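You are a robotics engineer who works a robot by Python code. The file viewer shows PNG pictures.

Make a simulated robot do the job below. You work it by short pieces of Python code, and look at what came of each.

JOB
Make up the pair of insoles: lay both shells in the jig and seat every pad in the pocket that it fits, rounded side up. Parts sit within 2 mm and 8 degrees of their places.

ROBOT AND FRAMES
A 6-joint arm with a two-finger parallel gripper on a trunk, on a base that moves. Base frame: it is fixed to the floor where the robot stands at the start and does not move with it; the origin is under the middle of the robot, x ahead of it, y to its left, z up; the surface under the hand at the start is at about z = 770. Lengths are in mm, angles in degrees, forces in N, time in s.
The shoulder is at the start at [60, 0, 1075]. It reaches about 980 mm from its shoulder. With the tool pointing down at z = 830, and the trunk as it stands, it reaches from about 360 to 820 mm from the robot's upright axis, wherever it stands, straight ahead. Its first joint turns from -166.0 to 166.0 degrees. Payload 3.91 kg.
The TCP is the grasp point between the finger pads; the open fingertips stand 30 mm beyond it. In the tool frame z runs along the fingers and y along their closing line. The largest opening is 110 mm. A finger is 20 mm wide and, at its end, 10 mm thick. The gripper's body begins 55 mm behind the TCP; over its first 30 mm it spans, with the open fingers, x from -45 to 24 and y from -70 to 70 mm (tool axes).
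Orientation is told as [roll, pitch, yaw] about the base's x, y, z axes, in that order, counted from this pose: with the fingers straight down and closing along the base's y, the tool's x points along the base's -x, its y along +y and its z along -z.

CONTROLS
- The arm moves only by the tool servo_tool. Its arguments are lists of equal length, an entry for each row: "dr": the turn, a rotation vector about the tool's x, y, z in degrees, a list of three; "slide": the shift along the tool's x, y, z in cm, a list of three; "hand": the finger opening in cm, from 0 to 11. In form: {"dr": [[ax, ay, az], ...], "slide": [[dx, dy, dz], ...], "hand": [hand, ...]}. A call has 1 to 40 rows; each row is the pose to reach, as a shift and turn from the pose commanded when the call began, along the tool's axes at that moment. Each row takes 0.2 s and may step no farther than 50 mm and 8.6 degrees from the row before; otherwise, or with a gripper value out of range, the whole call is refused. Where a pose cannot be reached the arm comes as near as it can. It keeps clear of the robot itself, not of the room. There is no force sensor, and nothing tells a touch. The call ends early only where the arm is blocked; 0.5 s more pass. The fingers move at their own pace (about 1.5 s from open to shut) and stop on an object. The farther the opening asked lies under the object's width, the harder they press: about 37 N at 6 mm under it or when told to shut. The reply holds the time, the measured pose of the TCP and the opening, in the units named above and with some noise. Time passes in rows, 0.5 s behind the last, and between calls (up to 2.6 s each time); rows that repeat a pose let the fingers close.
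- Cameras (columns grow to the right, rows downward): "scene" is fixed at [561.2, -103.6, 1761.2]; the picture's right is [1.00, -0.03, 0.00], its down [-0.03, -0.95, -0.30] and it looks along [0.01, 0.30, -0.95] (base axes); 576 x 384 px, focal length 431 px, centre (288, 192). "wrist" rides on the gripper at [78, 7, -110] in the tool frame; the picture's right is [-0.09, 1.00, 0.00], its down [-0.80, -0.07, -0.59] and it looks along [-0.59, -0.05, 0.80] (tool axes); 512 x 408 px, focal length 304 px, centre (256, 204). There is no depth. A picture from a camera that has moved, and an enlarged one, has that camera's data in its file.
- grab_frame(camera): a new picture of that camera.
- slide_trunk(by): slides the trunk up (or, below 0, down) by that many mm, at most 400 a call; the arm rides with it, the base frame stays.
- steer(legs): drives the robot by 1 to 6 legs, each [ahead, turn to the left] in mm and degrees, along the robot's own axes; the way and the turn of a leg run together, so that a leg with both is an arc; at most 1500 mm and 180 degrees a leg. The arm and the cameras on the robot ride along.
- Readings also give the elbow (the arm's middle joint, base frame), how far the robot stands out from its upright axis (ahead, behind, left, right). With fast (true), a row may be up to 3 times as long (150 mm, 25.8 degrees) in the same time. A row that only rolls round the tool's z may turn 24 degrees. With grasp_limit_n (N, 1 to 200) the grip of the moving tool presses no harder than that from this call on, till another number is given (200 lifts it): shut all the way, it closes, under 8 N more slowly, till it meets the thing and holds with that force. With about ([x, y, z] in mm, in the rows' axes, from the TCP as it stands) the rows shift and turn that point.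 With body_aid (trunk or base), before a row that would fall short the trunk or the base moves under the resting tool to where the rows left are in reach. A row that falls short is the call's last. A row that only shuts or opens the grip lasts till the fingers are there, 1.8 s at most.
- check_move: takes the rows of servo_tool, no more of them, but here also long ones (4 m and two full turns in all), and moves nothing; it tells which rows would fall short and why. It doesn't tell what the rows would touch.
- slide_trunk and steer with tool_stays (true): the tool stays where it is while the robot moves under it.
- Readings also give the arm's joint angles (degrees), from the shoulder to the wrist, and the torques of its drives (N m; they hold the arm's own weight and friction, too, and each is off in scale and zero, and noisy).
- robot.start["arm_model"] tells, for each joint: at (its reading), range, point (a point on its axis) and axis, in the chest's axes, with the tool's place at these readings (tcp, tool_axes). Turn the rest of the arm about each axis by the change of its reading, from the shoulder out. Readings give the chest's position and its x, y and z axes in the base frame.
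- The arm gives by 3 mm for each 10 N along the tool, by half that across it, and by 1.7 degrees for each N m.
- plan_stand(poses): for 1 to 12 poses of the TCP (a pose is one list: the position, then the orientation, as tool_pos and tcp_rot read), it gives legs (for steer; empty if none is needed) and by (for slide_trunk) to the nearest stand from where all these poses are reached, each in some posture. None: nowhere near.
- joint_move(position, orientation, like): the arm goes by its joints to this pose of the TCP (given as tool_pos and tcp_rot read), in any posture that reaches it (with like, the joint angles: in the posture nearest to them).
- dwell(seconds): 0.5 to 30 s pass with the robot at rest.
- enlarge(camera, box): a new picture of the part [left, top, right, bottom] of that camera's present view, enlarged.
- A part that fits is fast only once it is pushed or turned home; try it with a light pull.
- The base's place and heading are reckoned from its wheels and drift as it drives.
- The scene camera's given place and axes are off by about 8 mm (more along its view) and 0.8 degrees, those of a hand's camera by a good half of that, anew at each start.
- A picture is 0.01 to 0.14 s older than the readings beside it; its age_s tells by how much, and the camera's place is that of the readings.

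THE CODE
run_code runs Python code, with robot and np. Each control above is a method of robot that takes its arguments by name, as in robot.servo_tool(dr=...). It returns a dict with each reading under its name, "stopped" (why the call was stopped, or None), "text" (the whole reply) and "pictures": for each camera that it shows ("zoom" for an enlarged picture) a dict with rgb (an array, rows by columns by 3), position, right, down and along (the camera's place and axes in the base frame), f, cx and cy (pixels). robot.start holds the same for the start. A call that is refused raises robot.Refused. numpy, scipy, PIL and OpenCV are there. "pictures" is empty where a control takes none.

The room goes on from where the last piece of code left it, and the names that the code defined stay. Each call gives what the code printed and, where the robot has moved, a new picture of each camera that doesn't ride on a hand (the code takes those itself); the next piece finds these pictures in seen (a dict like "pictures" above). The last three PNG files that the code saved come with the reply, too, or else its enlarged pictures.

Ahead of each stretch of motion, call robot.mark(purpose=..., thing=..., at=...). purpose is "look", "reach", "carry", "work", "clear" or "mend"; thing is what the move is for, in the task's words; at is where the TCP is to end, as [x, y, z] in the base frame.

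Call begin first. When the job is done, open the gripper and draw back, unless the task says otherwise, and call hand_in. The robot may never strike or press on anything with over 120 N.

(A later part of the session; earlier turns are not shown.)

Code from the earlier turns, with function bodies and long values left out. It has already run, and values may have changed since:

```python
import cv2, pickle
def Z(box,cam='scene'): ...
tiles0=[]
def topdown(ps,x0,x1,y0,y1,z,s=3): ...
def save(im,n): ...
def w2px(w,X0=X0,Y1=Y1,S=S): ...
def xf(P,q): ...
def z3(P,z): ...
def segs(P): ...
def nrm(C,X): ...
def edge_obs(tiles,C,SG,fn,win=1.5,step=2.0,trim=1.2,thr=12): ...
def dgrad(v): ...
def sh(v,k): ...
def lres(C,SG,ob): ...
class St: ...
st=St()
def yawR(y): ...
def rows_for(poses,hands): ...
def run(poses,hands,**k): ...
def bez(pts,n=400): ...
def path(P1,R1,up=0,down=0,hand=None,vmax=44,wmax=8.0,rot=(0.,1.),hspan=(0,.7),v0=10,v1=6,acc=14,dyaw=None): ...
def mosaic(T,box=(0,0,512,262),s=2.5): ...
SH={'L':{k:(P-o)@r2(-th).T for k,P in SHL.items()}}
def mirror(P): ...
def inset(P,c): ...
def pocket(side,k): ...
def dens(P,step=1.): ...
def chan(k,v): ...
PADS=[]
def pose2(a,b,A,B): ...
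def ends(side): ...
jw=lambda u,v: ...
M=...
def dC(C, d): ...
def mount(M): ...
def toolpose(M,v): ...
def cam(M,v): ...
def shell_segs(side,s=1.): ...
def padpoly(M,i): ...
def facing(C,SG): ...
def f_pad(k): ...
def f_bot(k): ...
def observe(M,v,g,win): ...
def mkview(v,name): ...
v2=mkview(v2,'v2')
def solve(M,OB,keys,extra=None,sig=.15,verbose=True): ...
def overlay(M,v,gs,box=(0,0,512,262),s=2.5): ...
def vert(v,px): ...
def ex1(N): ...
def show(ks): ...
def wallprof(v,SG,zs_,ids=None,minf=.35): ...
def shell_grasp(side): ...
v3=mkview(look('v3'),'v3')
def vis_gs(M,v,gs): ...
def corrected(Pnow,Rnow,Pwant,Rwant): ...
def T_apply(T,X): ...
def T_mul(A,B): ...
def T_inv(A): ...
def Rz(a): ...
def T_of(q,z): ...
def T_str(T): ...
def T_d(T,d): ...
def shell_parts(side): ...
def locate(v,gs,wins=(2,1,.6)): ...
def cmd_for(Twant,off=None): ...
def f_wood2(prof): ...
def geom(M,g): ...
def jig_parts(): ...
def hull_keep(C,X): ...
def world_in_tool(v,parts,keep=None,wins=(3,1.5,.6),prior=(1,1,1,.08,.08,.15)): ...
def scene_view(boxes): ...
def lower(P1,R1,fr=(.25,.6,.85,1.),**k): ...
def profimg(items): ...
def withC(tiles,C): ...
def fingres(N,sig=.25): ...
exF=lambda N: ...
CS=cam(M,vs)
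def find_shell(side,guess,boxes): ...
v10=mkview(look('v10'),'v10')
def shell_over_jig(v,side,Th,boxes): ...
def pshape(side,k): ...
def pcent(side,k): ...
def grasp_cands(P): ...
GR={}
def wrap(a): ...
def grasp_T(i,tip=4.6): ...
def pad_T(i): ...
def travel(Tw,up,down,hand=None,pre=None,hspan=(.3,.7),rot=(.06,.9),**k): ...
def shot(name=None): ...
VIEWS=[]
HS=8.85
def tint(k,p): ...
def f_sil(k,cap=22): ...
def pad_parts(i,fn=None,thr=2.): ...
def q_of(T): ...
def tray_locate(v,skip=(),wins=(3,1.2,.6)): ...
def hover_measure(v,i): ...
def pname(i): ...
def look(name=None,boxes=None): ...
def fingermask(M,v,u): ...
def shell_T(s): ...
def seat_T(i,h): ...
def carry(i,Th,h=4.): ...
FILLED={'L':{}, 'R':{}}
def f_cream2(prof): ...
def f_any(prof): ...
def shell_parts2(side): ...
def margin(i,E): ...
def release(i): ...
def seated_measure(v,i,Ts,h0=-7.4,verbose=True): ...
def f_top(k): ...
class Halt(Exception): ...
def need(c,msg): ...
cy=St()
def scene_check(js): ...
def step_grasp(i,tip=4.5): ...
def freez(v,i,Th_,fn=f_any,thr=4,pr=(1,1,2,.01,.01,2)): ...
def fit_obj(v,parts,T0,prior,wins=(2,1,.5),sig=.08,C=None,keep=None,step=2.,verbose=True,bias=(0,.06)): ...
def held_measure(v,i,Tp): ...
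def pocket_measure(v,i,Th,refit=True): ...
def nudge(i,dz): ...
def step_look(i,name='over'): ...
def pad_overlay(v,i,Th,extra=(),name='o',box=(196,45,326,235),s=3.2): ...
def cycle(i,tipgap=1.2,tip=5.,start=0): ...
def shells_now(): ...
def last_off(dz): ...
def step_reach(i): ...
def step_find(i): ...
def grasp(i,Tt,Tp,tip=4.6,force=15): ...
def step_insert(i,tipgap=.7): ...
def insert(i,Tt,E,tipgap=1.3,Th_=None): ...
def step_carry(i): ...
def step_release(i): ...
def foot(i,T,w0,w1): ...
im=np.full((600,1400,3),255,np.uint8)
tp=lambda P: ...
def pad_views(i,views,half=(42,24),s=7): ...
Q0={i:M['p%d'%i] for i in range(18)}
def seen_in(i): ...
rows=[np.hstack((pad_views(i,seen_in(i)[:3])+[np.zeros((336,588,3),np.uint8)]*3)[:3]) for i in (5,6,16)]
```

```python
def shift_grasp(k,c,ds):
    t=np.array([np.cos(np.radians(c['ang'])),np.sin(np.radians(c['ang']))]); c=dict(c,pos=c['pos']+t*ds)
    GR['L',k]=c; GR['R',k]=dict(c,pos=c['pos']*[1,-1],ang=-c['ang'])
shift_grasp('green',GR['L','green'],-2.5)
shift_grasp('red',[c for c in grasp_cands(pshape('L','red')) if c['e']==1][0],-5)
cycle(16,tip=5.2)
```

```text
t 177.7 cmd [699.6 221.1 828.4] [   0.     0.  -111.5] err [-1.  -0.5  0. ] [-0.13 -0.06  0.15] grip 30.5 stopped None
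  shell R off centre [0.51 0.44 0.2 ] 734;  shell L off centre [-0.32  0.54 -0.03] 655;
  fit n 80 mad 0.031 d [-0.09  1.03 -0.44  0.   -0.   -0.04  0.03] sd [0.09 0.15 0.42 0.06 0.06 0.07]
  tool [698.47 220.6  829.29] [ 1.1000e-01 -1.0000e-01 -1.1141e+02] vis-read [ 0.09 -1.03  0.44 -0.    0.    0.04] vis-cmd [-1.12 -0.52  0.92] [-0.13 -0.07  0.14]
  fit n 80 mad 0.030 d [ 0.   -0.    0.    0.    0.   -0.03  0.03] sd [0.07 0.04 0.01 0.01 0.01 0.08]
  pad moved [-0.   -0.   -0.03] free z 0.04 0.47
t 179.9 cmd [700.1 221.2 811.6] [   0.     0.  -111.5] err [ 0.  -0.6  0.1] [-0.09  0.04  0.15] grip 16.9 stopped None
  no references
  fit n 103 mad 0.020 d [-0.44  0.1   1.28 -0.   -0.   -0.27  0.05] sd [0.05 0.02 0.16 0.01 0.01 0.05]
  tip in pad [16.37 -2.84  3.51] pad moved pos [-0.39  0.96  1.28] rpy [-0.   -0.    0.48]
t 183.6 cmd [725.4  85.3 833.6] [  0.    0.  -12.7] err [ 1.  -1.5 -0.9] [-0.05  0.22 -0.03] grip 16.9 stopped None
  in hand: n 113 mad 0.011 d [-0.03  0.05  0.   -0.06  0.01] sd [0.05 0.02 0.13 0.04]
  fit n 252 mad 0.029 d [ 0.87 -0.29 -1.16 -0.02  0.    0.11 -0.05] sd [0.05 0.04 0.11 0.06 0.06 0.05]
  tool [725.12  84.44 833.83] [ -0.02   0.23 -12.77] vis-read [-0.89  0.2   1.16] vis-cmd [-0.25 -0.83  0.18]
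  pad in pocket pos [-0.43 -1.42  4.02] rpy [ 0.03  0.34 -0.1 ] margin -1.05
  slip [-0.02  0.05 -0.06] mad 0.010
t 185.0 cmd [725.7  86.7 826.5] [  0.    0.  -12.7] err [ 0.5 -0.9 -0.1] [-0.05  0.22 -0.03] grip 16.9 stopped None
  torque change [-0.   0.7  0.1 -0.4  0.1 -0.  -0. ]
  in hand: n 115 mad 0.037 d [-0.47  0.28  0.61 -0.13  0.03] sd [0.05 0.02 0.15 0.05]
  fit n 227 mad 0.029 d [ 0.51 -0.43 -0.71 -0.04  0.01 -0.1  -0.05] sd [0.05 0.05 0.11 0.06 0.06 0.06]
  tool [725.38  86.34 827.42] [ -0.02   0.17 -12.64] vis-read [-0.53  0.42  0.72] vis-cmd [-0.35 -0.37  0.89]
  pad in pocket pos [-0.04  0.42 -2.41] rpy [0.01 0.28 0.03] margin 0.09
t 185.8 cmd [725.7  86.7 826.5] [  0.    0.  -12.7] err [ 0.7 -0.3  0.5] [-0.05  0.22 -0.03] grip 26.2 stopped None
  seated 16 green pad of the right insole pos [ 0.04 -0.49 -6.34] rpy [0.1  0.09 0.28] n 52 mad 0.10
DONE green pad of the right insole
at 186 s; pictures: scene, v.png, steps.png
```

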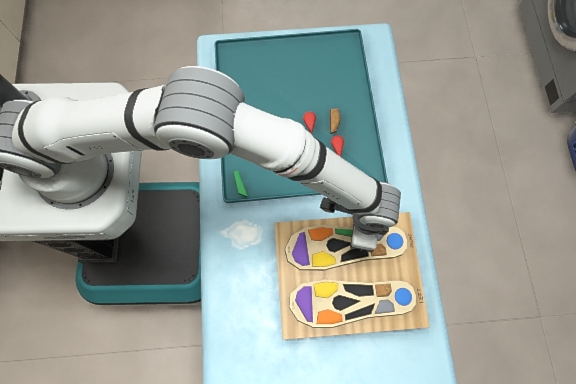

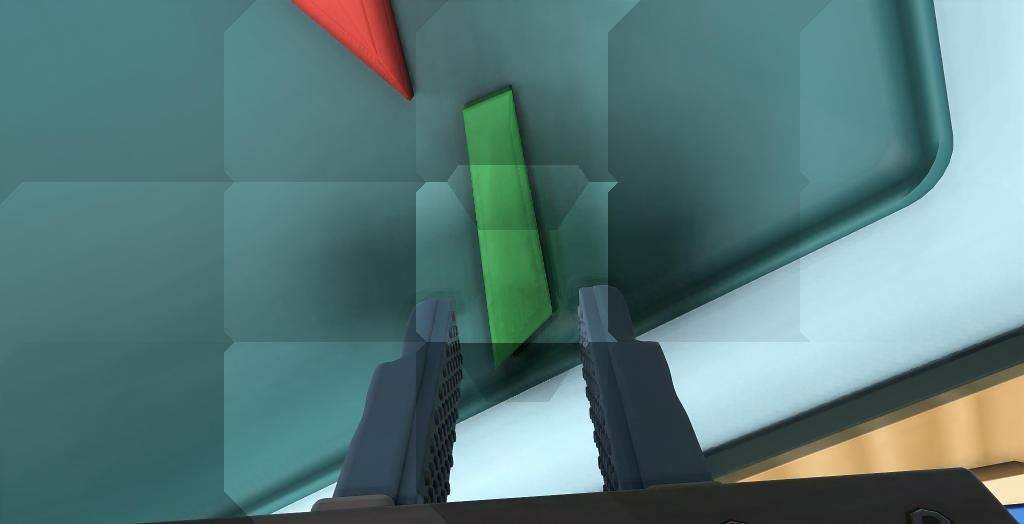

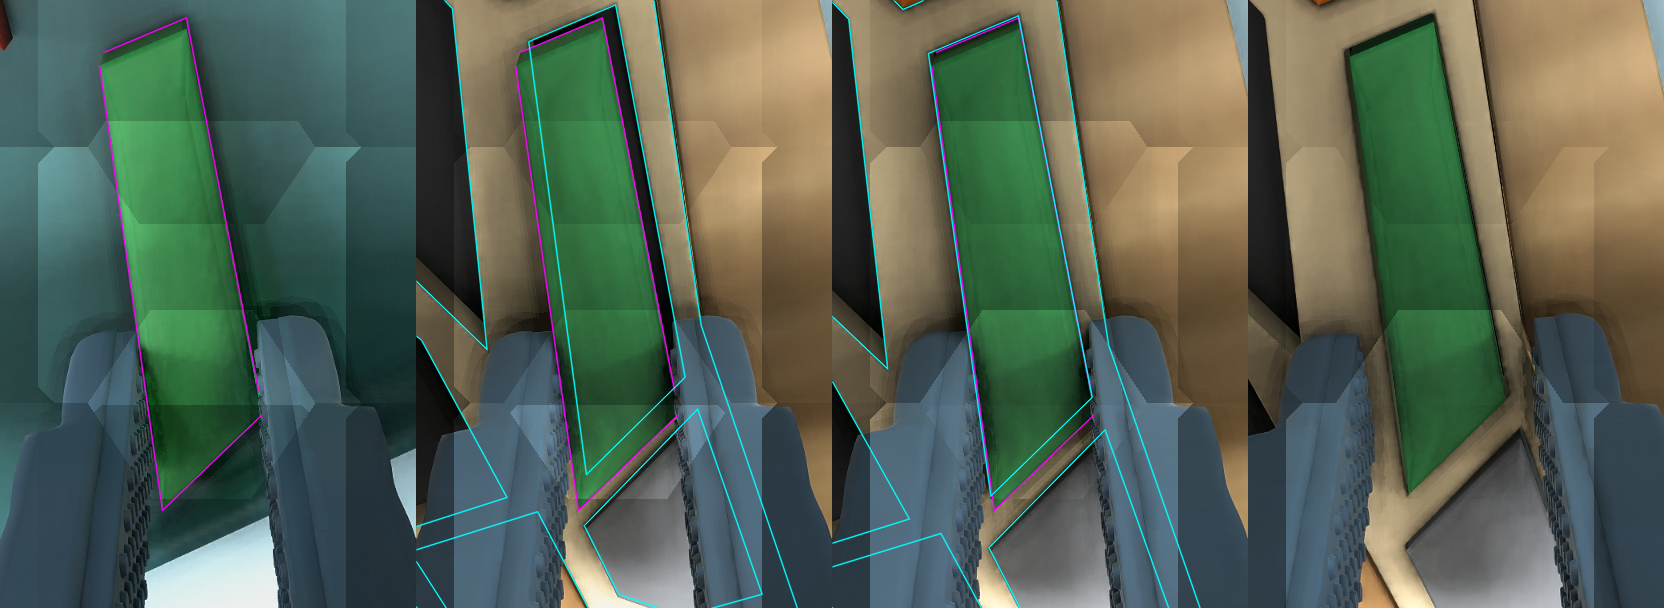

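```python
Tw=T_mul(pad_T(12),grasp_T(12)); t=robot.check_move(**rows_for([(Tw[1]+[0,0,50],Tw[0]),(Tw[1],Tw[0])],[30,30]))['text']; print(t)
if t.startswith('every'): cycle(12,tip=5.4)
```

```text
every row is in reach
t 188.7 cmd [456.8 204.5 828.5] [  0.    0.  -70.9] err [-0.1  0.4  0.1] [-0.16 -0.16  0.08] grip 30.0 stopped None
  shell R off centre [0.47 0.64 0.11] 693;  shell L off centre [-0.32  0.54 -0.03] 655;
  fit n 78 mad 0.041 d [ 0.23  0.96 -0.42  0.01  0.    0.11  0.07] sd [0.07 0.16 0.42 0.06 0.06 0.07]
  tool [456.4  204.24 829.09] [  0.08  -0.2  -70.94] vis-read [-0.23 -0.96  0.42 -0.01 -0.   -0.11] vis-cmd [-0.41 -0.25  0.55] [-0.16 -0.14 -0.06]
  fit n 78 mad 0.036 d [ 0.01  0.01  0.   -0.    0.    0.09  0.07] sd [0.07 0.04 0.01 0.01 0.01 0.08]
  pad moved [ 0.01 -0.01  0.09] free z 0.16 0.48
t 190.9 cmd [457.  204.4 812. ] [  0.    0.  -70.9] err [-0.5 -1.1 -1.6] [-0.19 -0.07  0.18] grip 17.0 stopped None
  no references
  fit n 101 mad 0.017 d [ 0.25 -0.01 -0.76  0.    0.   -0.16  0.07] sd [0.06 0.02 0.17 0.01 0.01 0.05]
  tip in pad [17.31  3.11  4.24] pad moved pos [-0.35 -0.92 -0.76] rpy [-0.    0.    1.33]
t 194.6 cmd [734.2 -84.5 835.4] [ 0.   0.  16.8] err [-2.3  0.6  1.1] [0.   0.   0.06] grip 16.8 stopped None
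  in hand: n 106 mad 0.044 d [-0.69 -0.35  0.88  0.08  0.08] sd [0.06 0.02 0.16 0.05]
  fit n 213 mad 0.037 d [-0.16 -0.61  0.64 -0.01  0.    0.03 -0.06] sd [0.06 0.04 0.11 0.07 0.07 0.05]
  tool [732.66 -83.27 835.84] [ 0.02 -0.03 16.84] vis-read [ 0.14  0.6  -0.64] vis-cmd [-1.5   1.26  0.44]
  pad in pocket pos [-1.03  0.9   5.25] rpy [ 0.01  0.15 -0.  ] margin -0.63
  slip [-0.38 -0.35 -0.21] mad 0.065
HALT pad shifted in hand
at 195 s; pictures: scene, v.png, steps.png
```

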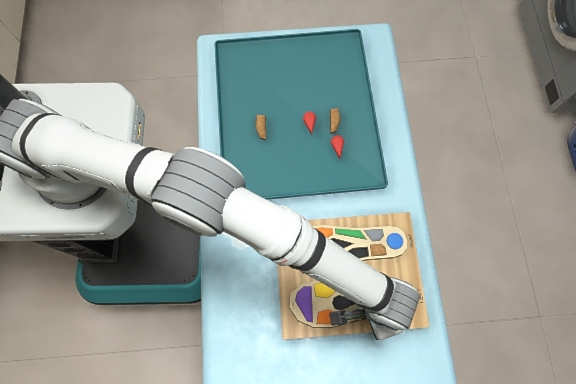

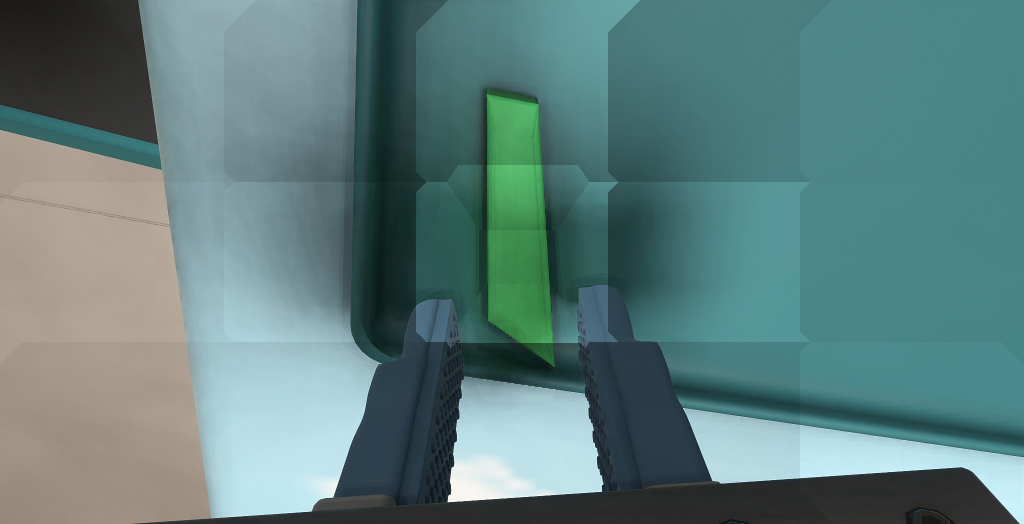

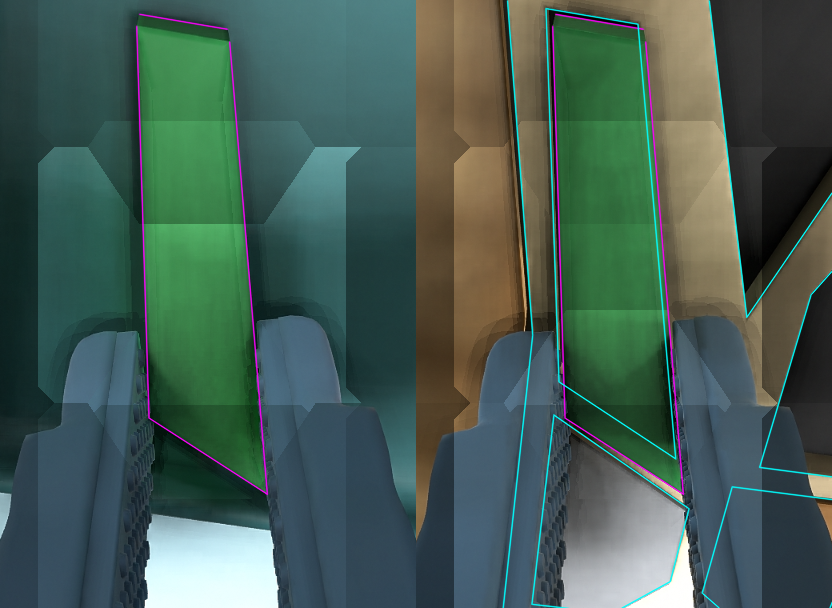

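```python
def hue(k,p):
    R_,G_,B_=p[...,0],p[...,1],p[...,2]
    return {'green':G_-np.maximum(R_,B_),'red':R_-1.55*G_,'arch':R_-.5*G_-1.05*B_}[k]
def f_hue(k,cap=16):
    def f(prof):
        s=np.clip(hue(k,prof),0,None); s=cap*np.tanh(s/cap); return np.where(sh(s,7)<cap*.45,dgrad(s),0)
    return f
i=12
for v_ in (cy.vg,cy.v):
    T=fit_obj(v_,pad_parts(i,f_hue('green'),1.5),cy.Th,[1,1,.6,.01,.01,2],wins=(1.,.6),step=1.,sig=.03,bias=(.03,.04))
    T=fit_obj(v_,pad_parts(i,f_hue('green'),1.5),cy.Th,[1,1,.01,.01,.01,2],wins=(1.,.6),step=1.,sig=.03,bias=(.03,.04))
box=(225,40,295,210); a=mosaic(cy.vg['tiles'],box,6);b=mosaic(cy.v['tiles'],box,6); save(np.hstack([a,b,(a*.5+b*.5).astype(np.uint8)]),'cmp')
```

```text
fit n 93 mad 0.013 d [ 0.03 -0.   -0.09  0.    0.   -0.02  0.1 ] sd [0.07 0.02 0.2  0.01 0.01 0.06]
  fit n 94 mad 0.016 d [-0.    0.   -0.    0.    0.    0.    0.09] sd [0.02 0.02 0.01 0.01 0.01 0.04]
  fit n 107 mad 0.013 d [ 0.07 -0.05 -0.22 -0.    0.   -0.04  0.09] sd [0.06 0.02 0.16 0.01 0.01 0.05]
  fit n 107 mad 0.024 d [-0.01 -0.05 -0.   -0.    0.    0.01  0.08] sd [0.02 0.02 0.01 0.01 0.01 0.04]
at 195 s; pictures: cmp.png
```

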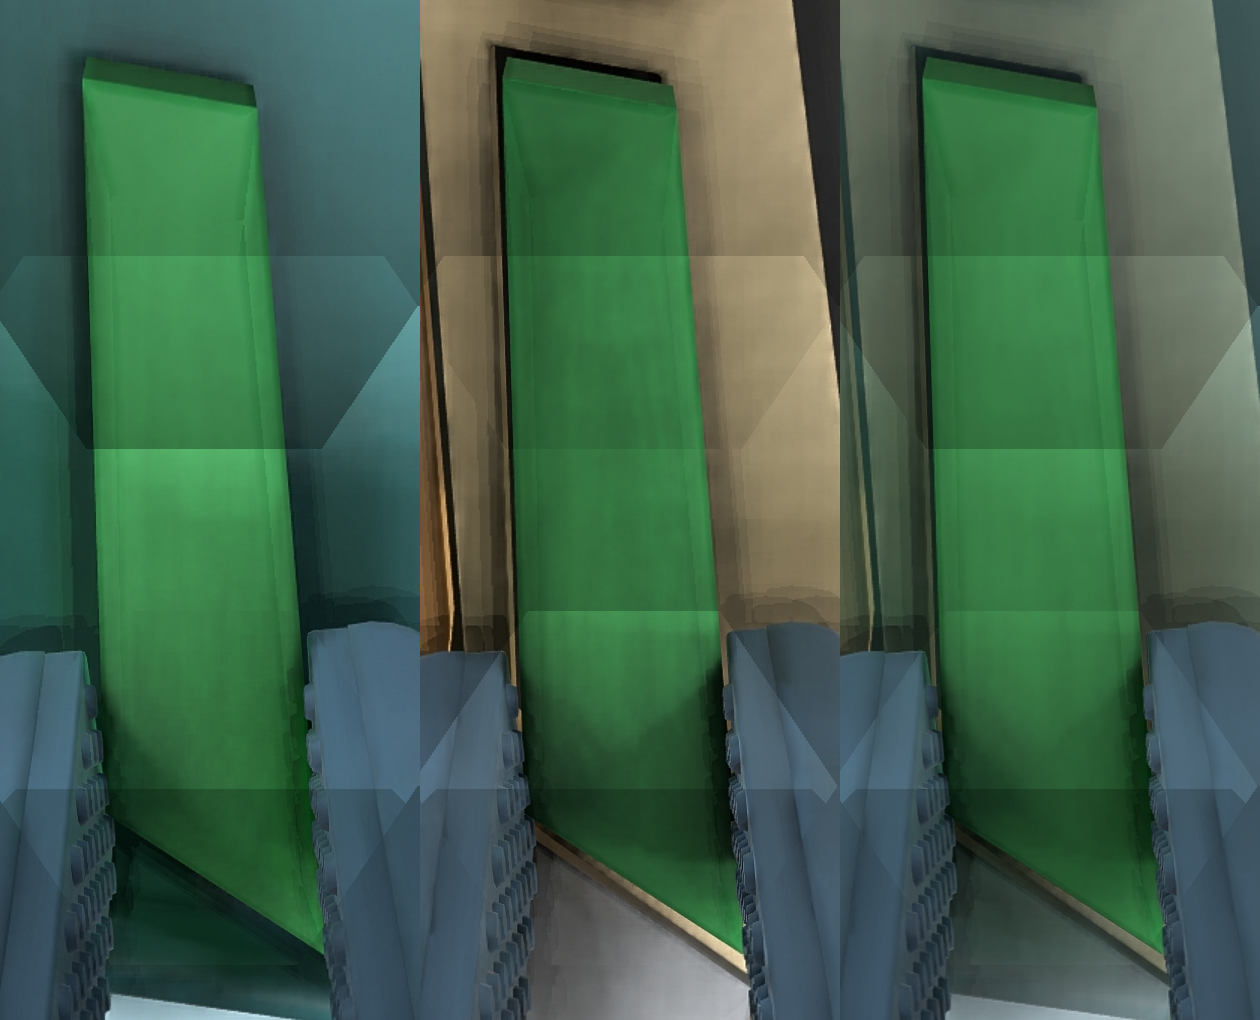

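```python
def finger_overlap(i,Th_):
    p=PADS[i]; Tg=T_mul(seat_T(i,0),T_inv(Th_)); w=st.last['grip_width']; out={}
    for k in FILLED[p['side']]:
        Q=(pshape(p['side'],k)+pcent(p['side'],k)).astype(np.float32); best=-99
        for s in(-1,1):
            F=T_apply(Tg,z3(dens(np.array([[-10,s*w/2],[10,s*w/2],[10,s*(w/2+14.5)],[-10,s*(w/2+14.5)]]),.5),30))[:,:2]
            best=max(best,max(cv2.pointPolygonTest(Q,(float(a),float(b)),True) for a,b in F))
        if best>-4: out[k]=round(best,1)
    return out
ov=finger_overlap(12,cy.Th); print(ov)
cycle(12,tipgap=1.3 if max(list(ov.values())+[-9])<-.6 else 2.2,start=3)
```

```text
{'grey': -1.3}
t 195.7 cmd [735.2 -85.4 826.6] [ 0.   0.  16.8] err [-0.7 -0.9  4. ] [-0.07 -0.12  0.06] grip 17.0 stopped None
  torque change [ 0.2  5.5 -0.   1.5 -0.1 -0.3 -0. ]
  in hand: n 106 mad 0.010 d [ 0.08  0.   -0.16 -0.15  0.02] sd [0.05 0.02 0.15 0.05]
  fit n 221 mad 0.034 d [ 0.76 -0.09 -0.39 -0.01 -0.01  0.06 -0.06] sd [0.06 0.04 0.12 0.07 0.07 0.05]
  tool [734.12 -85.42 831.52] [-0.11 -0.09 16.82] vis-read [-0.76  0.03  0.39] vis-cmd [-1.11 -0.04  4.94]
  pad in pocket pos [ 0.39 -1.38  0.91] rpy [-0.1   0.05 -0.02] margin -0.92
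HALT not in
at 196 s; pictures: scene, steps.png
```

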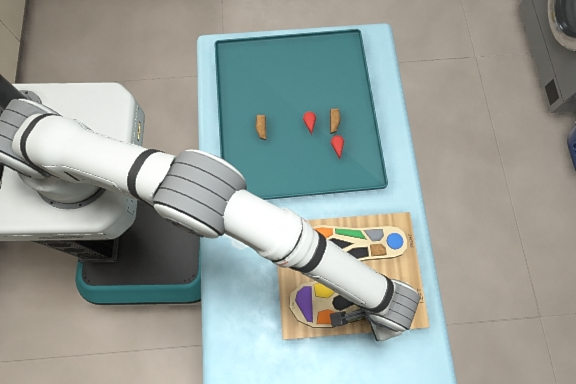

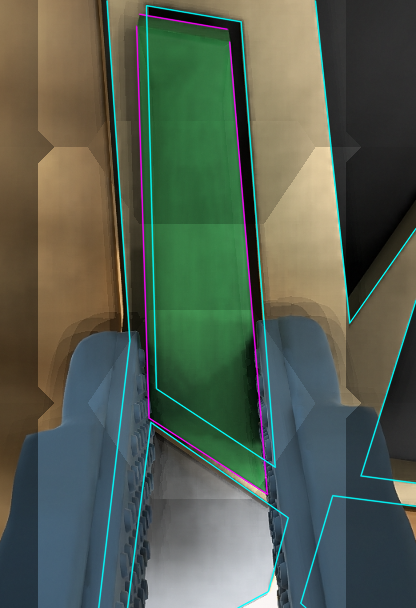

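```python
i=12; d=-shell_T('L')[0]@np.r_[cy.E[1][:2],0]
robot.mark(purpose='mend',thing=pname(i),at=(cy.Tt[1]+d+[0,0,1.5]).round(1).tolist())
P0=st.P.copy(); r=run([(np.r_[P0[:2],832.5],st.R),(np.r_[P0[:2]+d[:2]*.85,833.2],st.R)],[st.hand]*2); print(r['joint torques'])
cy.ims=[]; step_look(i,'in')
T=fit_obj(cy.v,pad_parts(i,f_hue('green'),1.5),cy.Th,[1,1,.6,1,1,2],wins=(1.,.6),step=1.,sig=.03,bias=(.09,.02))
```

```text
t 196.5 cmd [734.8 -84.2 833.2] [ 0.   0.  16.8] err [-0.1 -0.7  0.4] [0.   0.   0.06] grip 17.0 stopped None
[-0.46, -29.21, 0.36, -7.64, 0.08, 0.14, -0.01]
  in hand: n 101 mad 0.022 d [ 0.05  0.15 -0.09 -0.37  0.03] sd [0.05 0.02 0.16 0.06]
  fit n 220 mad 0.034 d [-0.05 -0.24  0.37 -0.01 -0.01  0.09 -0.06] sd [0.06 0.04 0.12 0.06 0.07 0.05]
  tool [734.5  -84.42 833.14] [-0.02 -0.07 16.82] vis-read [ 0.06  0.2  -0.37] vis-cmd [-0.34 -0.19 -0.06]
  pad in pocket pos [ 0.78 -0.34  2.53] rpy [-0.02  0.1  -0.03] margin -0.36
  fit n 107 mad 0.011 d [-0.09  0.13  0.22 -0.1   0.72 -0.43  0.1 ] sd [0.11 0.09 0.29 0.53 0.47 0.05]
at 197 s; pictures: scene, steps.png
```

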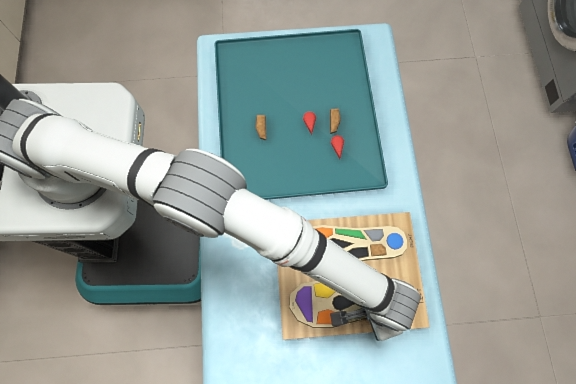

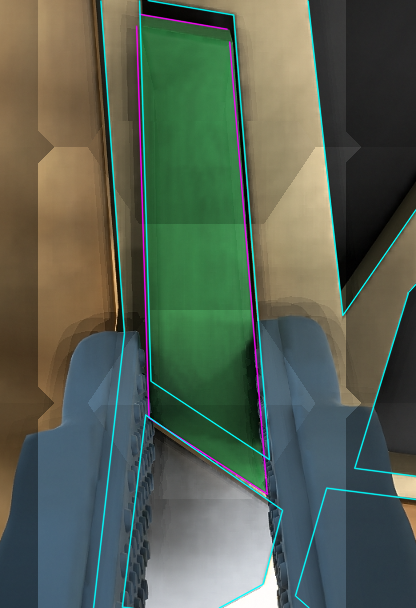

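```python
cy.Th=T; E=T_mul(T_inv(seat_T(i,0)),T_mul(T_inv(cy.Ts),cy.Th)); print(T_str(E),margin(i,E))
cy.E=(E[0],E[1]*[.75,1,1])
_mark=robot.mark
cycle(12,tipgap=1.3,start=3)
```

```text
pos [ 0.69 -0.21  2.75] rpy [-0.12  0.82 -0.46] -0.4542631636287206
t 197.7 cmd [734.3 -83.9 826.6] [ 0.   0.  17.3] err [0.9 0.2 0.2] [-0.1  -0.03  0.1 ] grip 17.0 stopped None
  torque change [-0.  -0.6 -0.1  0.3 -0.1 -0.2  0. ]
  in hand: n 107 mad 0.060 d [-0.32 -0.05  0.67  0.02 -0.  ] sd [0.06 0.02 0.17 0.06]
  fit n 213 mad 0.035 d [ 1.41  0.56 -0.85  0.    0.02  0.14 -0.05] sd [0.06 0.04 0.1  0.06 0.06 0.05]
  tool [733.57 -84.1  827.85] [-0.05 -0.02 17.28] vis-read [-1.38 -0.67  0.85] vis-cmd [-0.72 -0.21  1.28]
  pad in pocket pos [-0.22 -0.02 -2.52] rpy [-0.16  0.85  0.  ] margin 0.29
t 198.5 cmd [734.3 -83.9 826.6] [ 0.   0.  17.3] err [0.9 0.2 0. ] [-0.1  -0.03  0.1 ] grip 25.8 stopped None
  seated 12 green pad of the left insole pos [ 0.32  0.01 -6.48] rpy [0.01 0.1  0.67] n 77 mad 0.08
DONE green pad of the left insole
at 199 s; pictures: scene, steps.png
```

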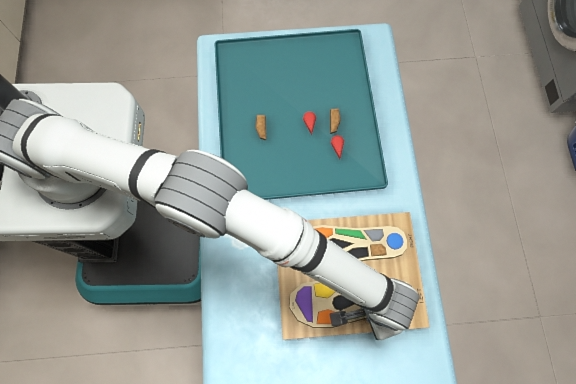

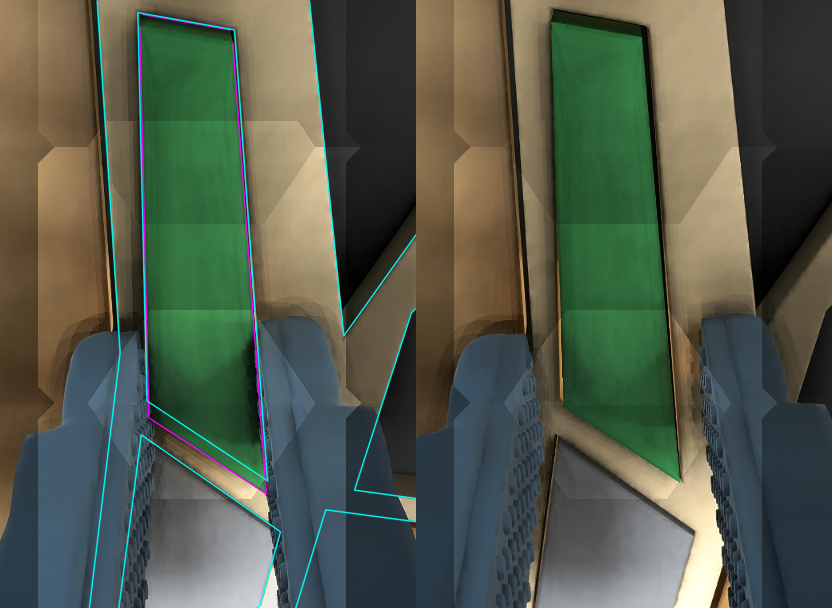

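```python
i=12;Ts=cy.v['seat'][1];P=pshape('L','green')
parts=[(z3(segs(P),HS),f_hue('green'),1.5,lambda f:f<=0.0),(z3(segs(P),HS),f_top('green'),3,lambda f:f>0.1)]
T=fit_obj(cy.v,parts,T_mul(Ts,seat_T(i,-6.8)),[.5,.5,3,3,3,1],wins=(1.2,.6,.4),step=1.,sig=.03,bias=(.08,.02)); print(T_str(T_mul(T_inv(seat_T(i,0)),T_mul(T_inv(Ts),T))))
a=Z([228,35,288,83],'wrist');b=Z([232,160,292,208],'wrist'); save(np.hstack([a['rgb'],b['rgb']]),'cmp')
```

```text
fit n 89 mad 0.013 d [0.1  0.22 0.8  1.13 1.16 0.68 0.08] sd [0.41 0.09 0.91 0.55 1.01 0.08]
pos [ 0.1   0.22 -6.  ] rpy [1.14 1.15 0.69]
at 199 s; pictures: cmp.png
```

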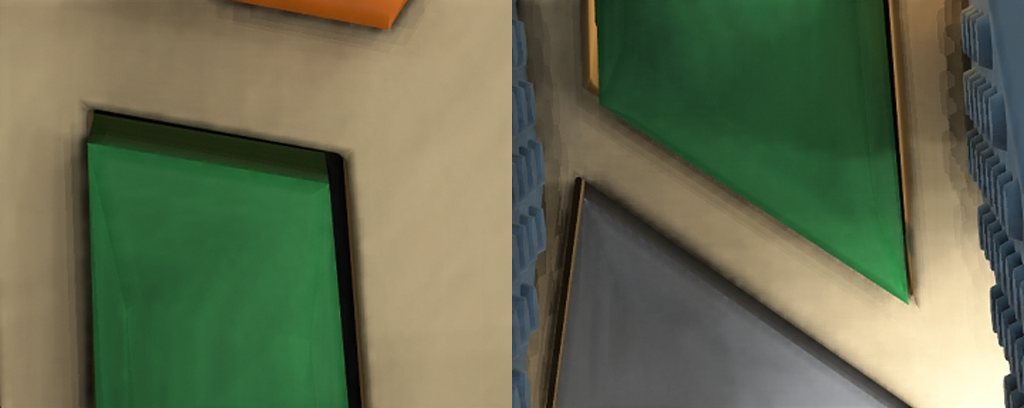

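```python
def step_look(i,name='over'):
    cy.v=v=shot(); cy.Tt,cy.Ts,cy.E,cy.Th2=pocket_measure(v,i,cy.Th); inf=fit_obj.info; v['shell']=(PADS[i]['side'],cy.Ts)
    pad_overlay(v,i,cy.Th,extra=[T_apply(cy.Ts,shell_parts(PADS[i]['side'])[0][0])],name=name)
    need(inf['n']>60 and inf['mad']<.1,'shell fit')
    if name=='over':
        T=fit_obj(v,pad_parts(i,f_hue(PADS[i]['k']),1.5),cy.Th,[1,1,.01,.01,.01,2],wins=(.8,.5),step=1.,sig=.03,bias=(.05,.05),verbose=False); d=fit_obj.info['d']
        print('  slip',d[[0,1,5,6]].round(2),'mad %.3f'%fit_obj.info['mad'],'n',fit_obj.info['n'],'fingers',finger_overlap(i,cy.Th)); need(np.linalg.norm(d[:2])<.3 and abs(d[5])<.5,'pad shifted in hand')
def shells_now(_f=shells_now):
    cy.sv=_f(); return cy.sv
cycle(6,tip=5.3)
```

```text
t 201.9 cmd [694.8 384.5 831.3] [ 0.  0. 87.] err [ 0.8 -1.4  0.3] [0.1  0.09 0.19] grip 38.0 stopped None
  shell R off centre [0.47 0.64 0.11] 693;  shell L off centre [-0.22  0.65  0.  ] 578;
  fit n 173 mad 0.039 d [ 0.24  0.2  -0.72  0.01  0.03 -0.1   0.11] sd [0.06 0.07 0.12 0.06 0.06 0.04]
  tool [694.32 383.98 832.79] [ 7.00e-02 -7.00e-02  8.73e+01] vis-read [-0.24 -0.2   0.72 -0.01 -0.03  0.1 ] vis-cmd [-0.44 -0.51  1.52] [0.07 0.07 0.28]
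  fit n 82 mad 0.052 d [-0.09  0.03  0.   -0.   -0.   -0.02  0.08] sd [0.07 0.03 0.01 0.01 0.01 0.1 ]
  pad moved [-0.02 -0.1  -0.02] free z 0.63 0.46
t 204.1 cmd [694.6 384.7 811.3] [ 0.  0. 87.] err [-0.7 -1.2  0.1] [ 0.08 -0.3   0.19] grip 24.8 stopped None
  fit n 92 mad 0.046 d [ 0.51  0.27  0.09  0.02  0.01 -0.07  0.1 ] sd [0.06 0.09 0.17 0.06 0.06 0.05]
  tool [694.02 383.64 811.76] [-3.000e-01 -6.000e-02  8.731e+01] vis-read [-0.51 -0.27 -0.09 -0.02 -0.01  0.07] vis-cmd [-0.58 -1.09  0.48] [ 0.04 -0.3   0.29]
  fit n 109 mad 0.029 d [-0.18  0.04  0.33 -0.   -0.   -0.03  0.04] sd [0.08 0.02 0.14 0.01 0.01 0.04]
  tip in pad [-0.69 -1.57  4.26] pad moved pos [-0.3  -0.12  0.33] rpy [-0.   -0.   -0.01]
t 207.9 cmd [718.6 -41.  834.4] [ 0.   0.  -3.8] err [-0.8 -0.4 -0.1] [-0.11 -0.19  0.22] grip 24.8 stopped None
  in hand: n 107 mad 0.039 d [ 0.15 -0.05 -0.45  0.05  0.03] sd [0.07 0.02 0.13 0.04]
  fit n 186 mad 0.050 d [ 0.26 -1.13 -0.81  0.01 -0.02  0.05 -0.06] sd [0.05 0.05 0.13 0.06 0.07 0.05]
  tool [717.92 -40.78 835.36] [-0.14 -0.08 -3.71] vis-read [-0.3   1.13  0.81] vis-cmd [-0.68  0.26  1.  ]
  pad in pocket pos [-0.23  0.03  4.71] rpy [ 0.16 -0.04  0.11] margin 0.25
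  slip [-0.07  0.01  0.03  0.01] mad 0.052 n 83 fingers {}
t 209.2 cmd [718.8 -41.1 826.3] [ 0.   0.  -3.8] err [-0.7 -1.3 -0.4] [-0.01 -0.1   0.22] grip 24.8 stopped None
  torque change [-0.3  0.1  0.1 -0.4 -0.1  0.1  0. ]
  in hand: n 87 mad 0.013 d [ 0.81 -0.09 -0.54  0.07  0.01] sd [0.09 0.02 0.25 0.05]
  fit n 168 mad 0.039 d [ 0.98 -0.53 -0.79  0.01  0.    0.12 -0.05] sd [0.06 0.06 0.12 0.06 0.06 0.06]
  tool [717.56 -41.07 827.95] [-0.1  -0.13 -3.79] vis-read [-1.01  0.49  0.79] vis-cmd [-1.26 -0.01  1.66]
  pad in pocket pos [-0.56 -0.22 -2.7 ] rpy [ 0.19 -0.09  0.03] margin -0.11
t 209.7 cmd [718.8 -41.1 826.3] [ 0.   0.  -3.8] err [-0.4 -1.3 -0.9] [-0.01 -0.1   0.22] grip 34.0 stopped None
  seated 6 long brown pad of the left insole pos [-0.18 -0.23 -6.96] rpy [ 0.01  0.06 -0.03] n 65 mad 0.05
DONE long brown pad of the left insole
at 210 s; pictures: scene, v.png, steps.png
```

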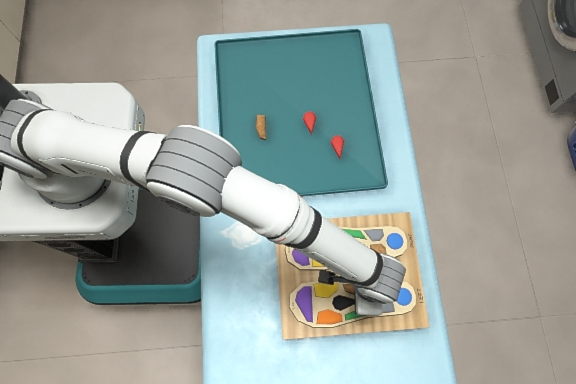

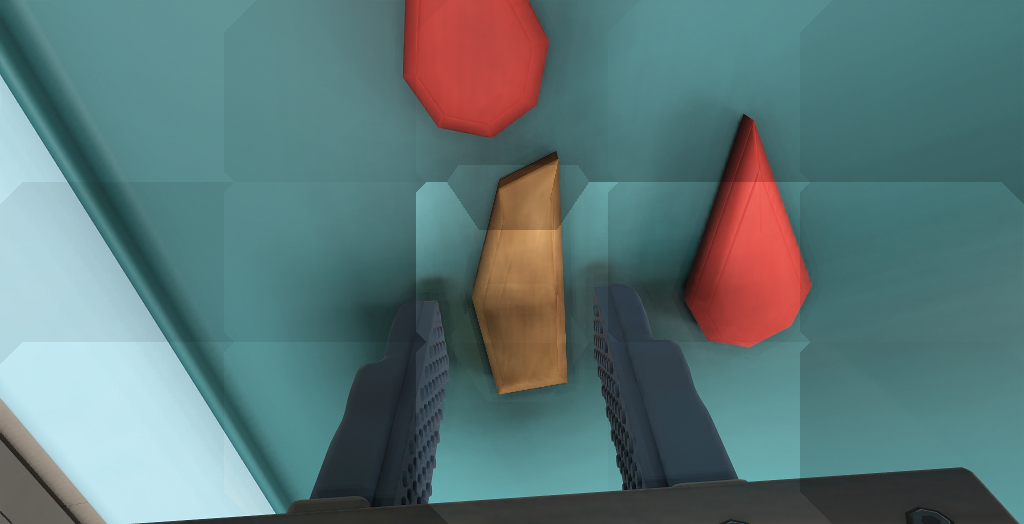

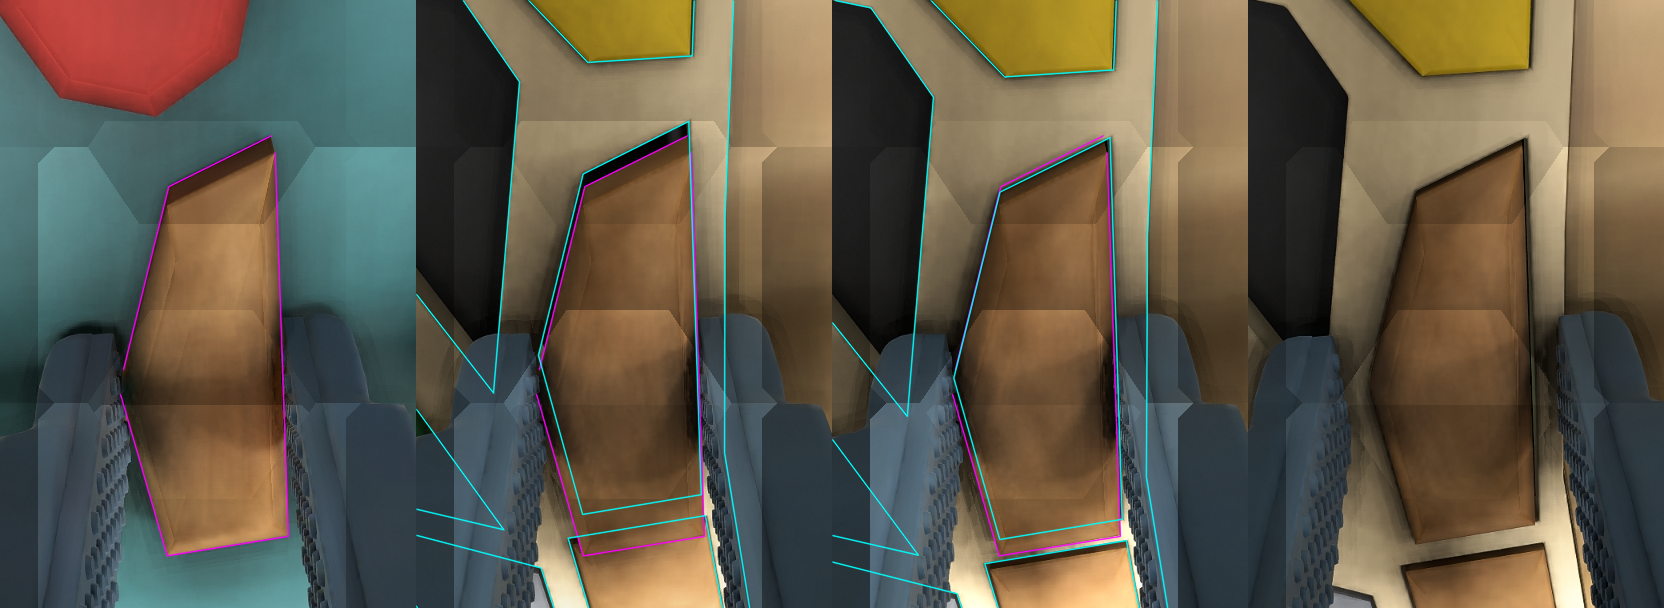

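```python
ORDER=[9,15,0,1,11,17,13,4,7,2,8,14,16,12,6,3,5,10]
def shell_in_view(v,side):
    key='Ts'+side
    if key in v: return v[key]
    if v['kind']=='scene':
        T=fit_obj(v,shell_parts2(side),shell_T(side),[2,2,.01,.01,.01,1],C=CS,wins=(1.5,.7),verbose=False); C=CS
    else:
        T=fit_obj(v,shell_parts2(side),T_mul(T_inv((v['Rm'],v['Pm'])),shell_T(side)),[1.5,1.5,1.5,.1,.1,.5],wins=(3,1.2,.5),verbose=False,bias=(-.06,.02)); C=mount(M)
    inf=fit_obj.info; Ti=T_inv(T)
    v[key]=(C[0]@T[0],T_apply(Ti,C[1])) if inf['n']>100 and inf['mad']<.1 and inf['sd'][2]<.25 else None
    return v[key]
def hue2(k,p):
    R_,G_,B_=p[...,0],p[...,1],p[...,2]
    return {'green':G_-np.maximum(R_,B_),'red':R_-1.55*G_,'arch':R_-.5*G_-1.05*B_,'cork':R_-.5*G_-1.05*B_,'orange':R_-1.45*G_,'yellow':G_-2.*B_,'purple':B_-G_,'blue':B_-R_,'grey':B_-.9*R_}[k]
def f_padtop(k):
    def f(prof):
        h=hue2(k,prof); return np.where(sh(h,-5)>(4 if k=='grey' else 12),dgrad(h)*(4 if k=='grey' else 1),0)
    return f
def multi(i,views,verbose=True):
    p=PADS[i];side=p['side'];SG=z3(segs(pshape(side,p['k'])),HS);T0=seat_T(i,-6.8);d=np.zeros(7);use=[(v_,shell_in_view(v_,side)) for v_ in views];use=[u for u in use if u[1] is not None]
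    for win in(1.2,.6,.4):
        obs=[]
        for v_,C in use:
            W=T_apply(T_d(T0,d),SG); ob=edge_obs(v_['tiles'],C,W,f_padtop(p['k']),win,step=2,thr=3)
            if len(ob[0])==0: continue
            m=np.ones(len(ob[0]),bool) if v_['kind']=='scene' else ~fingermask(M,v_,ob[1])
            fc_=facing(C,W)[ob[0]]; m&=(fc_<0.02)&(fc_>(-.5 if p['k'] in('red','arch') else -1.1))
            if m.sum()>2: obs.append((C,tuple(a[m] for a in ob),v_['name']))
        res=lambda d:np.concatenate([lres(C,T_apply(T_d(T0,d),SG),ob)-d[6] for C,ob,_ in obs])
        pw=1/np.array([.6,.6,3,3,3,1.5,.05])**2
        for it in range(10):
            r=res(d);J=np.stack([(res(d+np.eye(7)[j]*1e-4)-r)/1e-4 for j in range(7)],1);sg=max(.06,win*.3*(it<4));w=1/(1+(r/(2*sg))**2)/.2**2
            H=J.T@(J*w[:,None])+np.diag(pw);d=d-np.linalg.solve(H,J.T@(w*r)+pw*d)
    sd_=np.sqrt(np.diag(np.linalg.inv(H)));V=T_apply(T_d(T0,d),SG[:,0])[:,2]
    print('%-36s dx %5.2f dy %5.2f z %5.2f(+-%.2f) tilt %5.1f %5.1f(+-%.1f) yaw %5.1f  rim above shell %.1f..%.1f  n %d/%d mad %.2f'%(pname(i),d[0],d[1],d[2]-6.8,sd_[2],d[3],d[4],max(sd_[3:5]),d[5],V.min(),V.max(),len(r),len(obs),1.48*np.median(np.abs(r))))
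    return d
seatviews=[v_ for v_ in VIEWS if 'seat' in v_]; print([v_['seat'][0] for v_ in seatviews])
for i in ORDER[:14]:
    multi(i,[v_ for v_ in seatviews if ORDER.index(v_['seat'][0])>=ORDER.index(i)]+[cy.sv])
```

```text
[2, 8, 14, 16, 12, 6]
grey pad of the right insole         dx -0.25 dy -0.24 z -7.12(+-0.15) tilt  -0.1   0.5(+-0.8) yaw  -0.6  rim above shell 1.5..1.9  n 93/4 mad 0.05
grey pad of the left insole          dx -0.38 dy  0.16 z -7.28(+-0.15) tilt   0.7   0.1(+-0.6) yaw  -0.0  rim above shell 1.4..1.8  n 121/4 mad 0.03
purple pad of the right insole       dx -0.22 dy -0.04 z -6.32(+-1.99) tilt  -1.8  -0.3(+-2.3) yaw   0.2  rim above shell 1.3..3.6  n 66/1 mad 0.04
purple pad of the left insole        dx  0.09 dy  0.04 z -3.89(+-2.34) tilt  -1.9   0.5(+-2.4) yaw  -0.1  rim above shell 3.7..6.3  n 62/1 mad 0.05
yellow pad of the right insole       dx  0.06 dy  0.29 z -6.46(+-0.28) tilt  -0.8  -0.5(+-1.8) yaw  -0.3  rim above shell 2.0..2.8  n 66/3 mad 0.02
yellow pad of the left insole        dx  0.35 dy -0.10 z -6.76(+-0.45) tilt  -4.9   1.3(+-1.6) yaw  -0.2  rim above shell 0.5..3.7  n 95/4 mad 0.10
orange pad of the right insole       dx  0.23 dy  0.26 z -6.07(+-0.42) tilt  -0.4  -0.2(+-2.5) yaw  -0.4  rim above shell 2.6..2.9  n 49/2 mad 0.05
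orange pad of the left insole        dx  0.66 dy  0.04 z -7.51(+-0.46) tilt   2.2  -1.3(+-1.9) yaw   1.1  rim above shell 0.3..2.1  n 75/3 mad 0.10
small brown pad of the right insole  dx  0.01 dy -0.23 z -6.12(+-0.29) tilt  -3.8  -0.6(+-1.5) yaw  -0.1  rim above shell 1.7..3.7  n 65/3 mad 0.09
small brown pad of the left insole   dx -0.16 dy  0.16 z -6.90(+-0.20) tilt  -1.7  -0.2(+-0.8) yaw  -0.1  rim above shell 1.5..2.4  n 99/4 mad 0.06
blue pad of the right insole         dx  0.19 dy  0.06 z -6.77(+-0.31) tilt   0.0   1.2(+-1.1) yaw  -0.1  rim above shell 1.7..2.5  n 51/2 mad 0.05
blue pad of the left insole          dx -0.06 dy -0.31 z -7.04(+-0.34) tilt  -0.4   1.4(+-1.2) yaw  -0.1  rim above shell 1.3..2.3  n 51/2 mad 0.05
green pad of the right insole        dx  0.04 dy  0.19 z -6.95(+-0.22) tilt   0.1   0.3(+-0.9) yaw  -0.2  rim above shell 1.7..2.1  n 95/3 mad 0.04
green pad of the left insole         dx  0.62 dy  0.04 z -7.26(+-0.15) tilt   0.2  -0.1(+-1.0) yaw   0.6  rim above shell 1.5..1.7  n 170/3 mad 0.08
at 210 s; pictures: none, as the robot has not moved
```

```python
cycle(3,tip=5.4)
```

```text
t 213.5 cmd [505.3 372.1 831. ] [ 0.   0.  90.7] err [ 0.4 -0.8 -1.4] [-0.1  -0.   -0.13] grip 38.1 stopped None
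  shell R off centre [0.47 0.64 0.11] 693;  shell L off centre [-0.4   0.43  0.05] 534;
  fit n 142 mad 0.043 d [ 0.87  0.48 -2.    0.01  0.    0.06  0.13] sd [0.05 0.1  0.14 0.06 0.05 0.05]
  tool [505.14 371.91 831.63] [-3.000e-02  1.900e-01  9.053e+01] vis-read [-0.87 -0.48  2.   -0.01 -0.   -0.06] vis-cmd [-0.15 -0.22  0.62] [-0.19 -0.03 -0.19]
  fit n 82 mad 0.031 d [-0.02 -0.01  0.    0.    0.    0.03  0.11] sd [0.06 0.03 0.01 0.01 0.01 0.1 ]
  pad moved [ 0.01 -0.02  0.03] free z 0.52 0.46
t 215.7 cmd [504.4 372.3 812. ] [ 0.   0.  90.7] err [-0.6 -1.5 -1.5] [-0.1  -0.   -0.13] grip 24.9 stopped None
  fit n 50 mad 0.065 d [-1.77 -1.48  0.52  0.   -0.01 -0.03  0.1 ] sd [0.4  0.37 0.45 0.06 0.06 0.09]
  tool [506.14 372.35 810.19] [-7.000e-02  1.600e-01  9.061e+01] vis-read [ 1.77  1.48 -0.52 -0.    0.01  0.03] vis-cmd [ 1.7   0.03 -1.78] [-0.16 -0.07 -0.11]
  fit n 117 mad 0.038 d [ 0.64  0.03 -1.39 -0.    0.    0.06  0.03] sd [0.08 0.01 0.15 0.01 0.01 0.03]
  tip in pad [-1.24  1.5   4.41] pad moved pos [ 1.18 -1.64 -1.39] rpy [-0.    0.    0.36]
t 219.2 cmd [713.2  40.6 835.9] [0.  0.  9.3] err [ 1.1 -0.6  0.4] [0.26 0.25 0.14] grip 24.9 stopped None
  in hand: n 106 mad 0.027 d [ 0.01 -0.02 -0.3  -0.09  0.01] sd [0.08 0.01 0.14 0.03]
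  fit n 204 mad 0.032 d [ 0.38  0.5  -1.05 -0.03 -0.01  0.08 -0.06] sd [0.05 0.04 0.12 0.06 0.06 0.04]
  tool [713.88  39.3  837.28] [0.24 0.27 9.29] vis-read [-0.34 -0.53  1.05] vis-cmd [ 0.69 -1.27  1.4 ]
  pad in pocket pos [-0.78 -1.83  6.46] rpy [0.29 0.14 0.03] margin -1.24
  slip [-0.21 -0.   -0.13  0.01] mad 0.056 n 96 fingers {}
t 220.5 cmd [713.9  42.4 826.1] [0.  0.  9.3] err [ 0.5 -1.4 -0.2] [0.25 0.34 0.14] grip 24.9 stopped None
  torque change [-0.   1.3  0.   0.  -0.   0.   0. ]
  in hand: n 97 mad 0.085 d [ 0.65 -0.1  -0.47  0.02  0.01] sd [0.08 0.02 0.14 0.05]
  fit n 162 mad 0.041 d [ 0.15 -0.37 -0.41 -0.03  0.   -0.   -0.05] sd [0.06 0.06 0.12 0.07 0.06 0.06]
  tool [714.42  41.47 826.93] [0.21 0.28 9.35] vis-read [-0.17  0.35  0.42] vis-cmd [ 0.54 -0.97  0.78]
  pad in pocket pos [-0.14  0.3  -3.89] rpy [0.27 0.15 0.09] margin 0.16
t 221.0 cmd [713.9  42.4 826.1] [0.  0.  9.3] err [ 0.5 -1.4 -0.2] [0.18 0.13 0.04] grip 33.9 stopped None
  seated 3 long brown pad of the right insole pos [-0.09  0.03 -7.12] rpy [-0.01  0.01  0.66] n 63 mad 0.03
DONE long brown pad of the right insole
at 221 s; pictures: scene, v.png, steps.png
```

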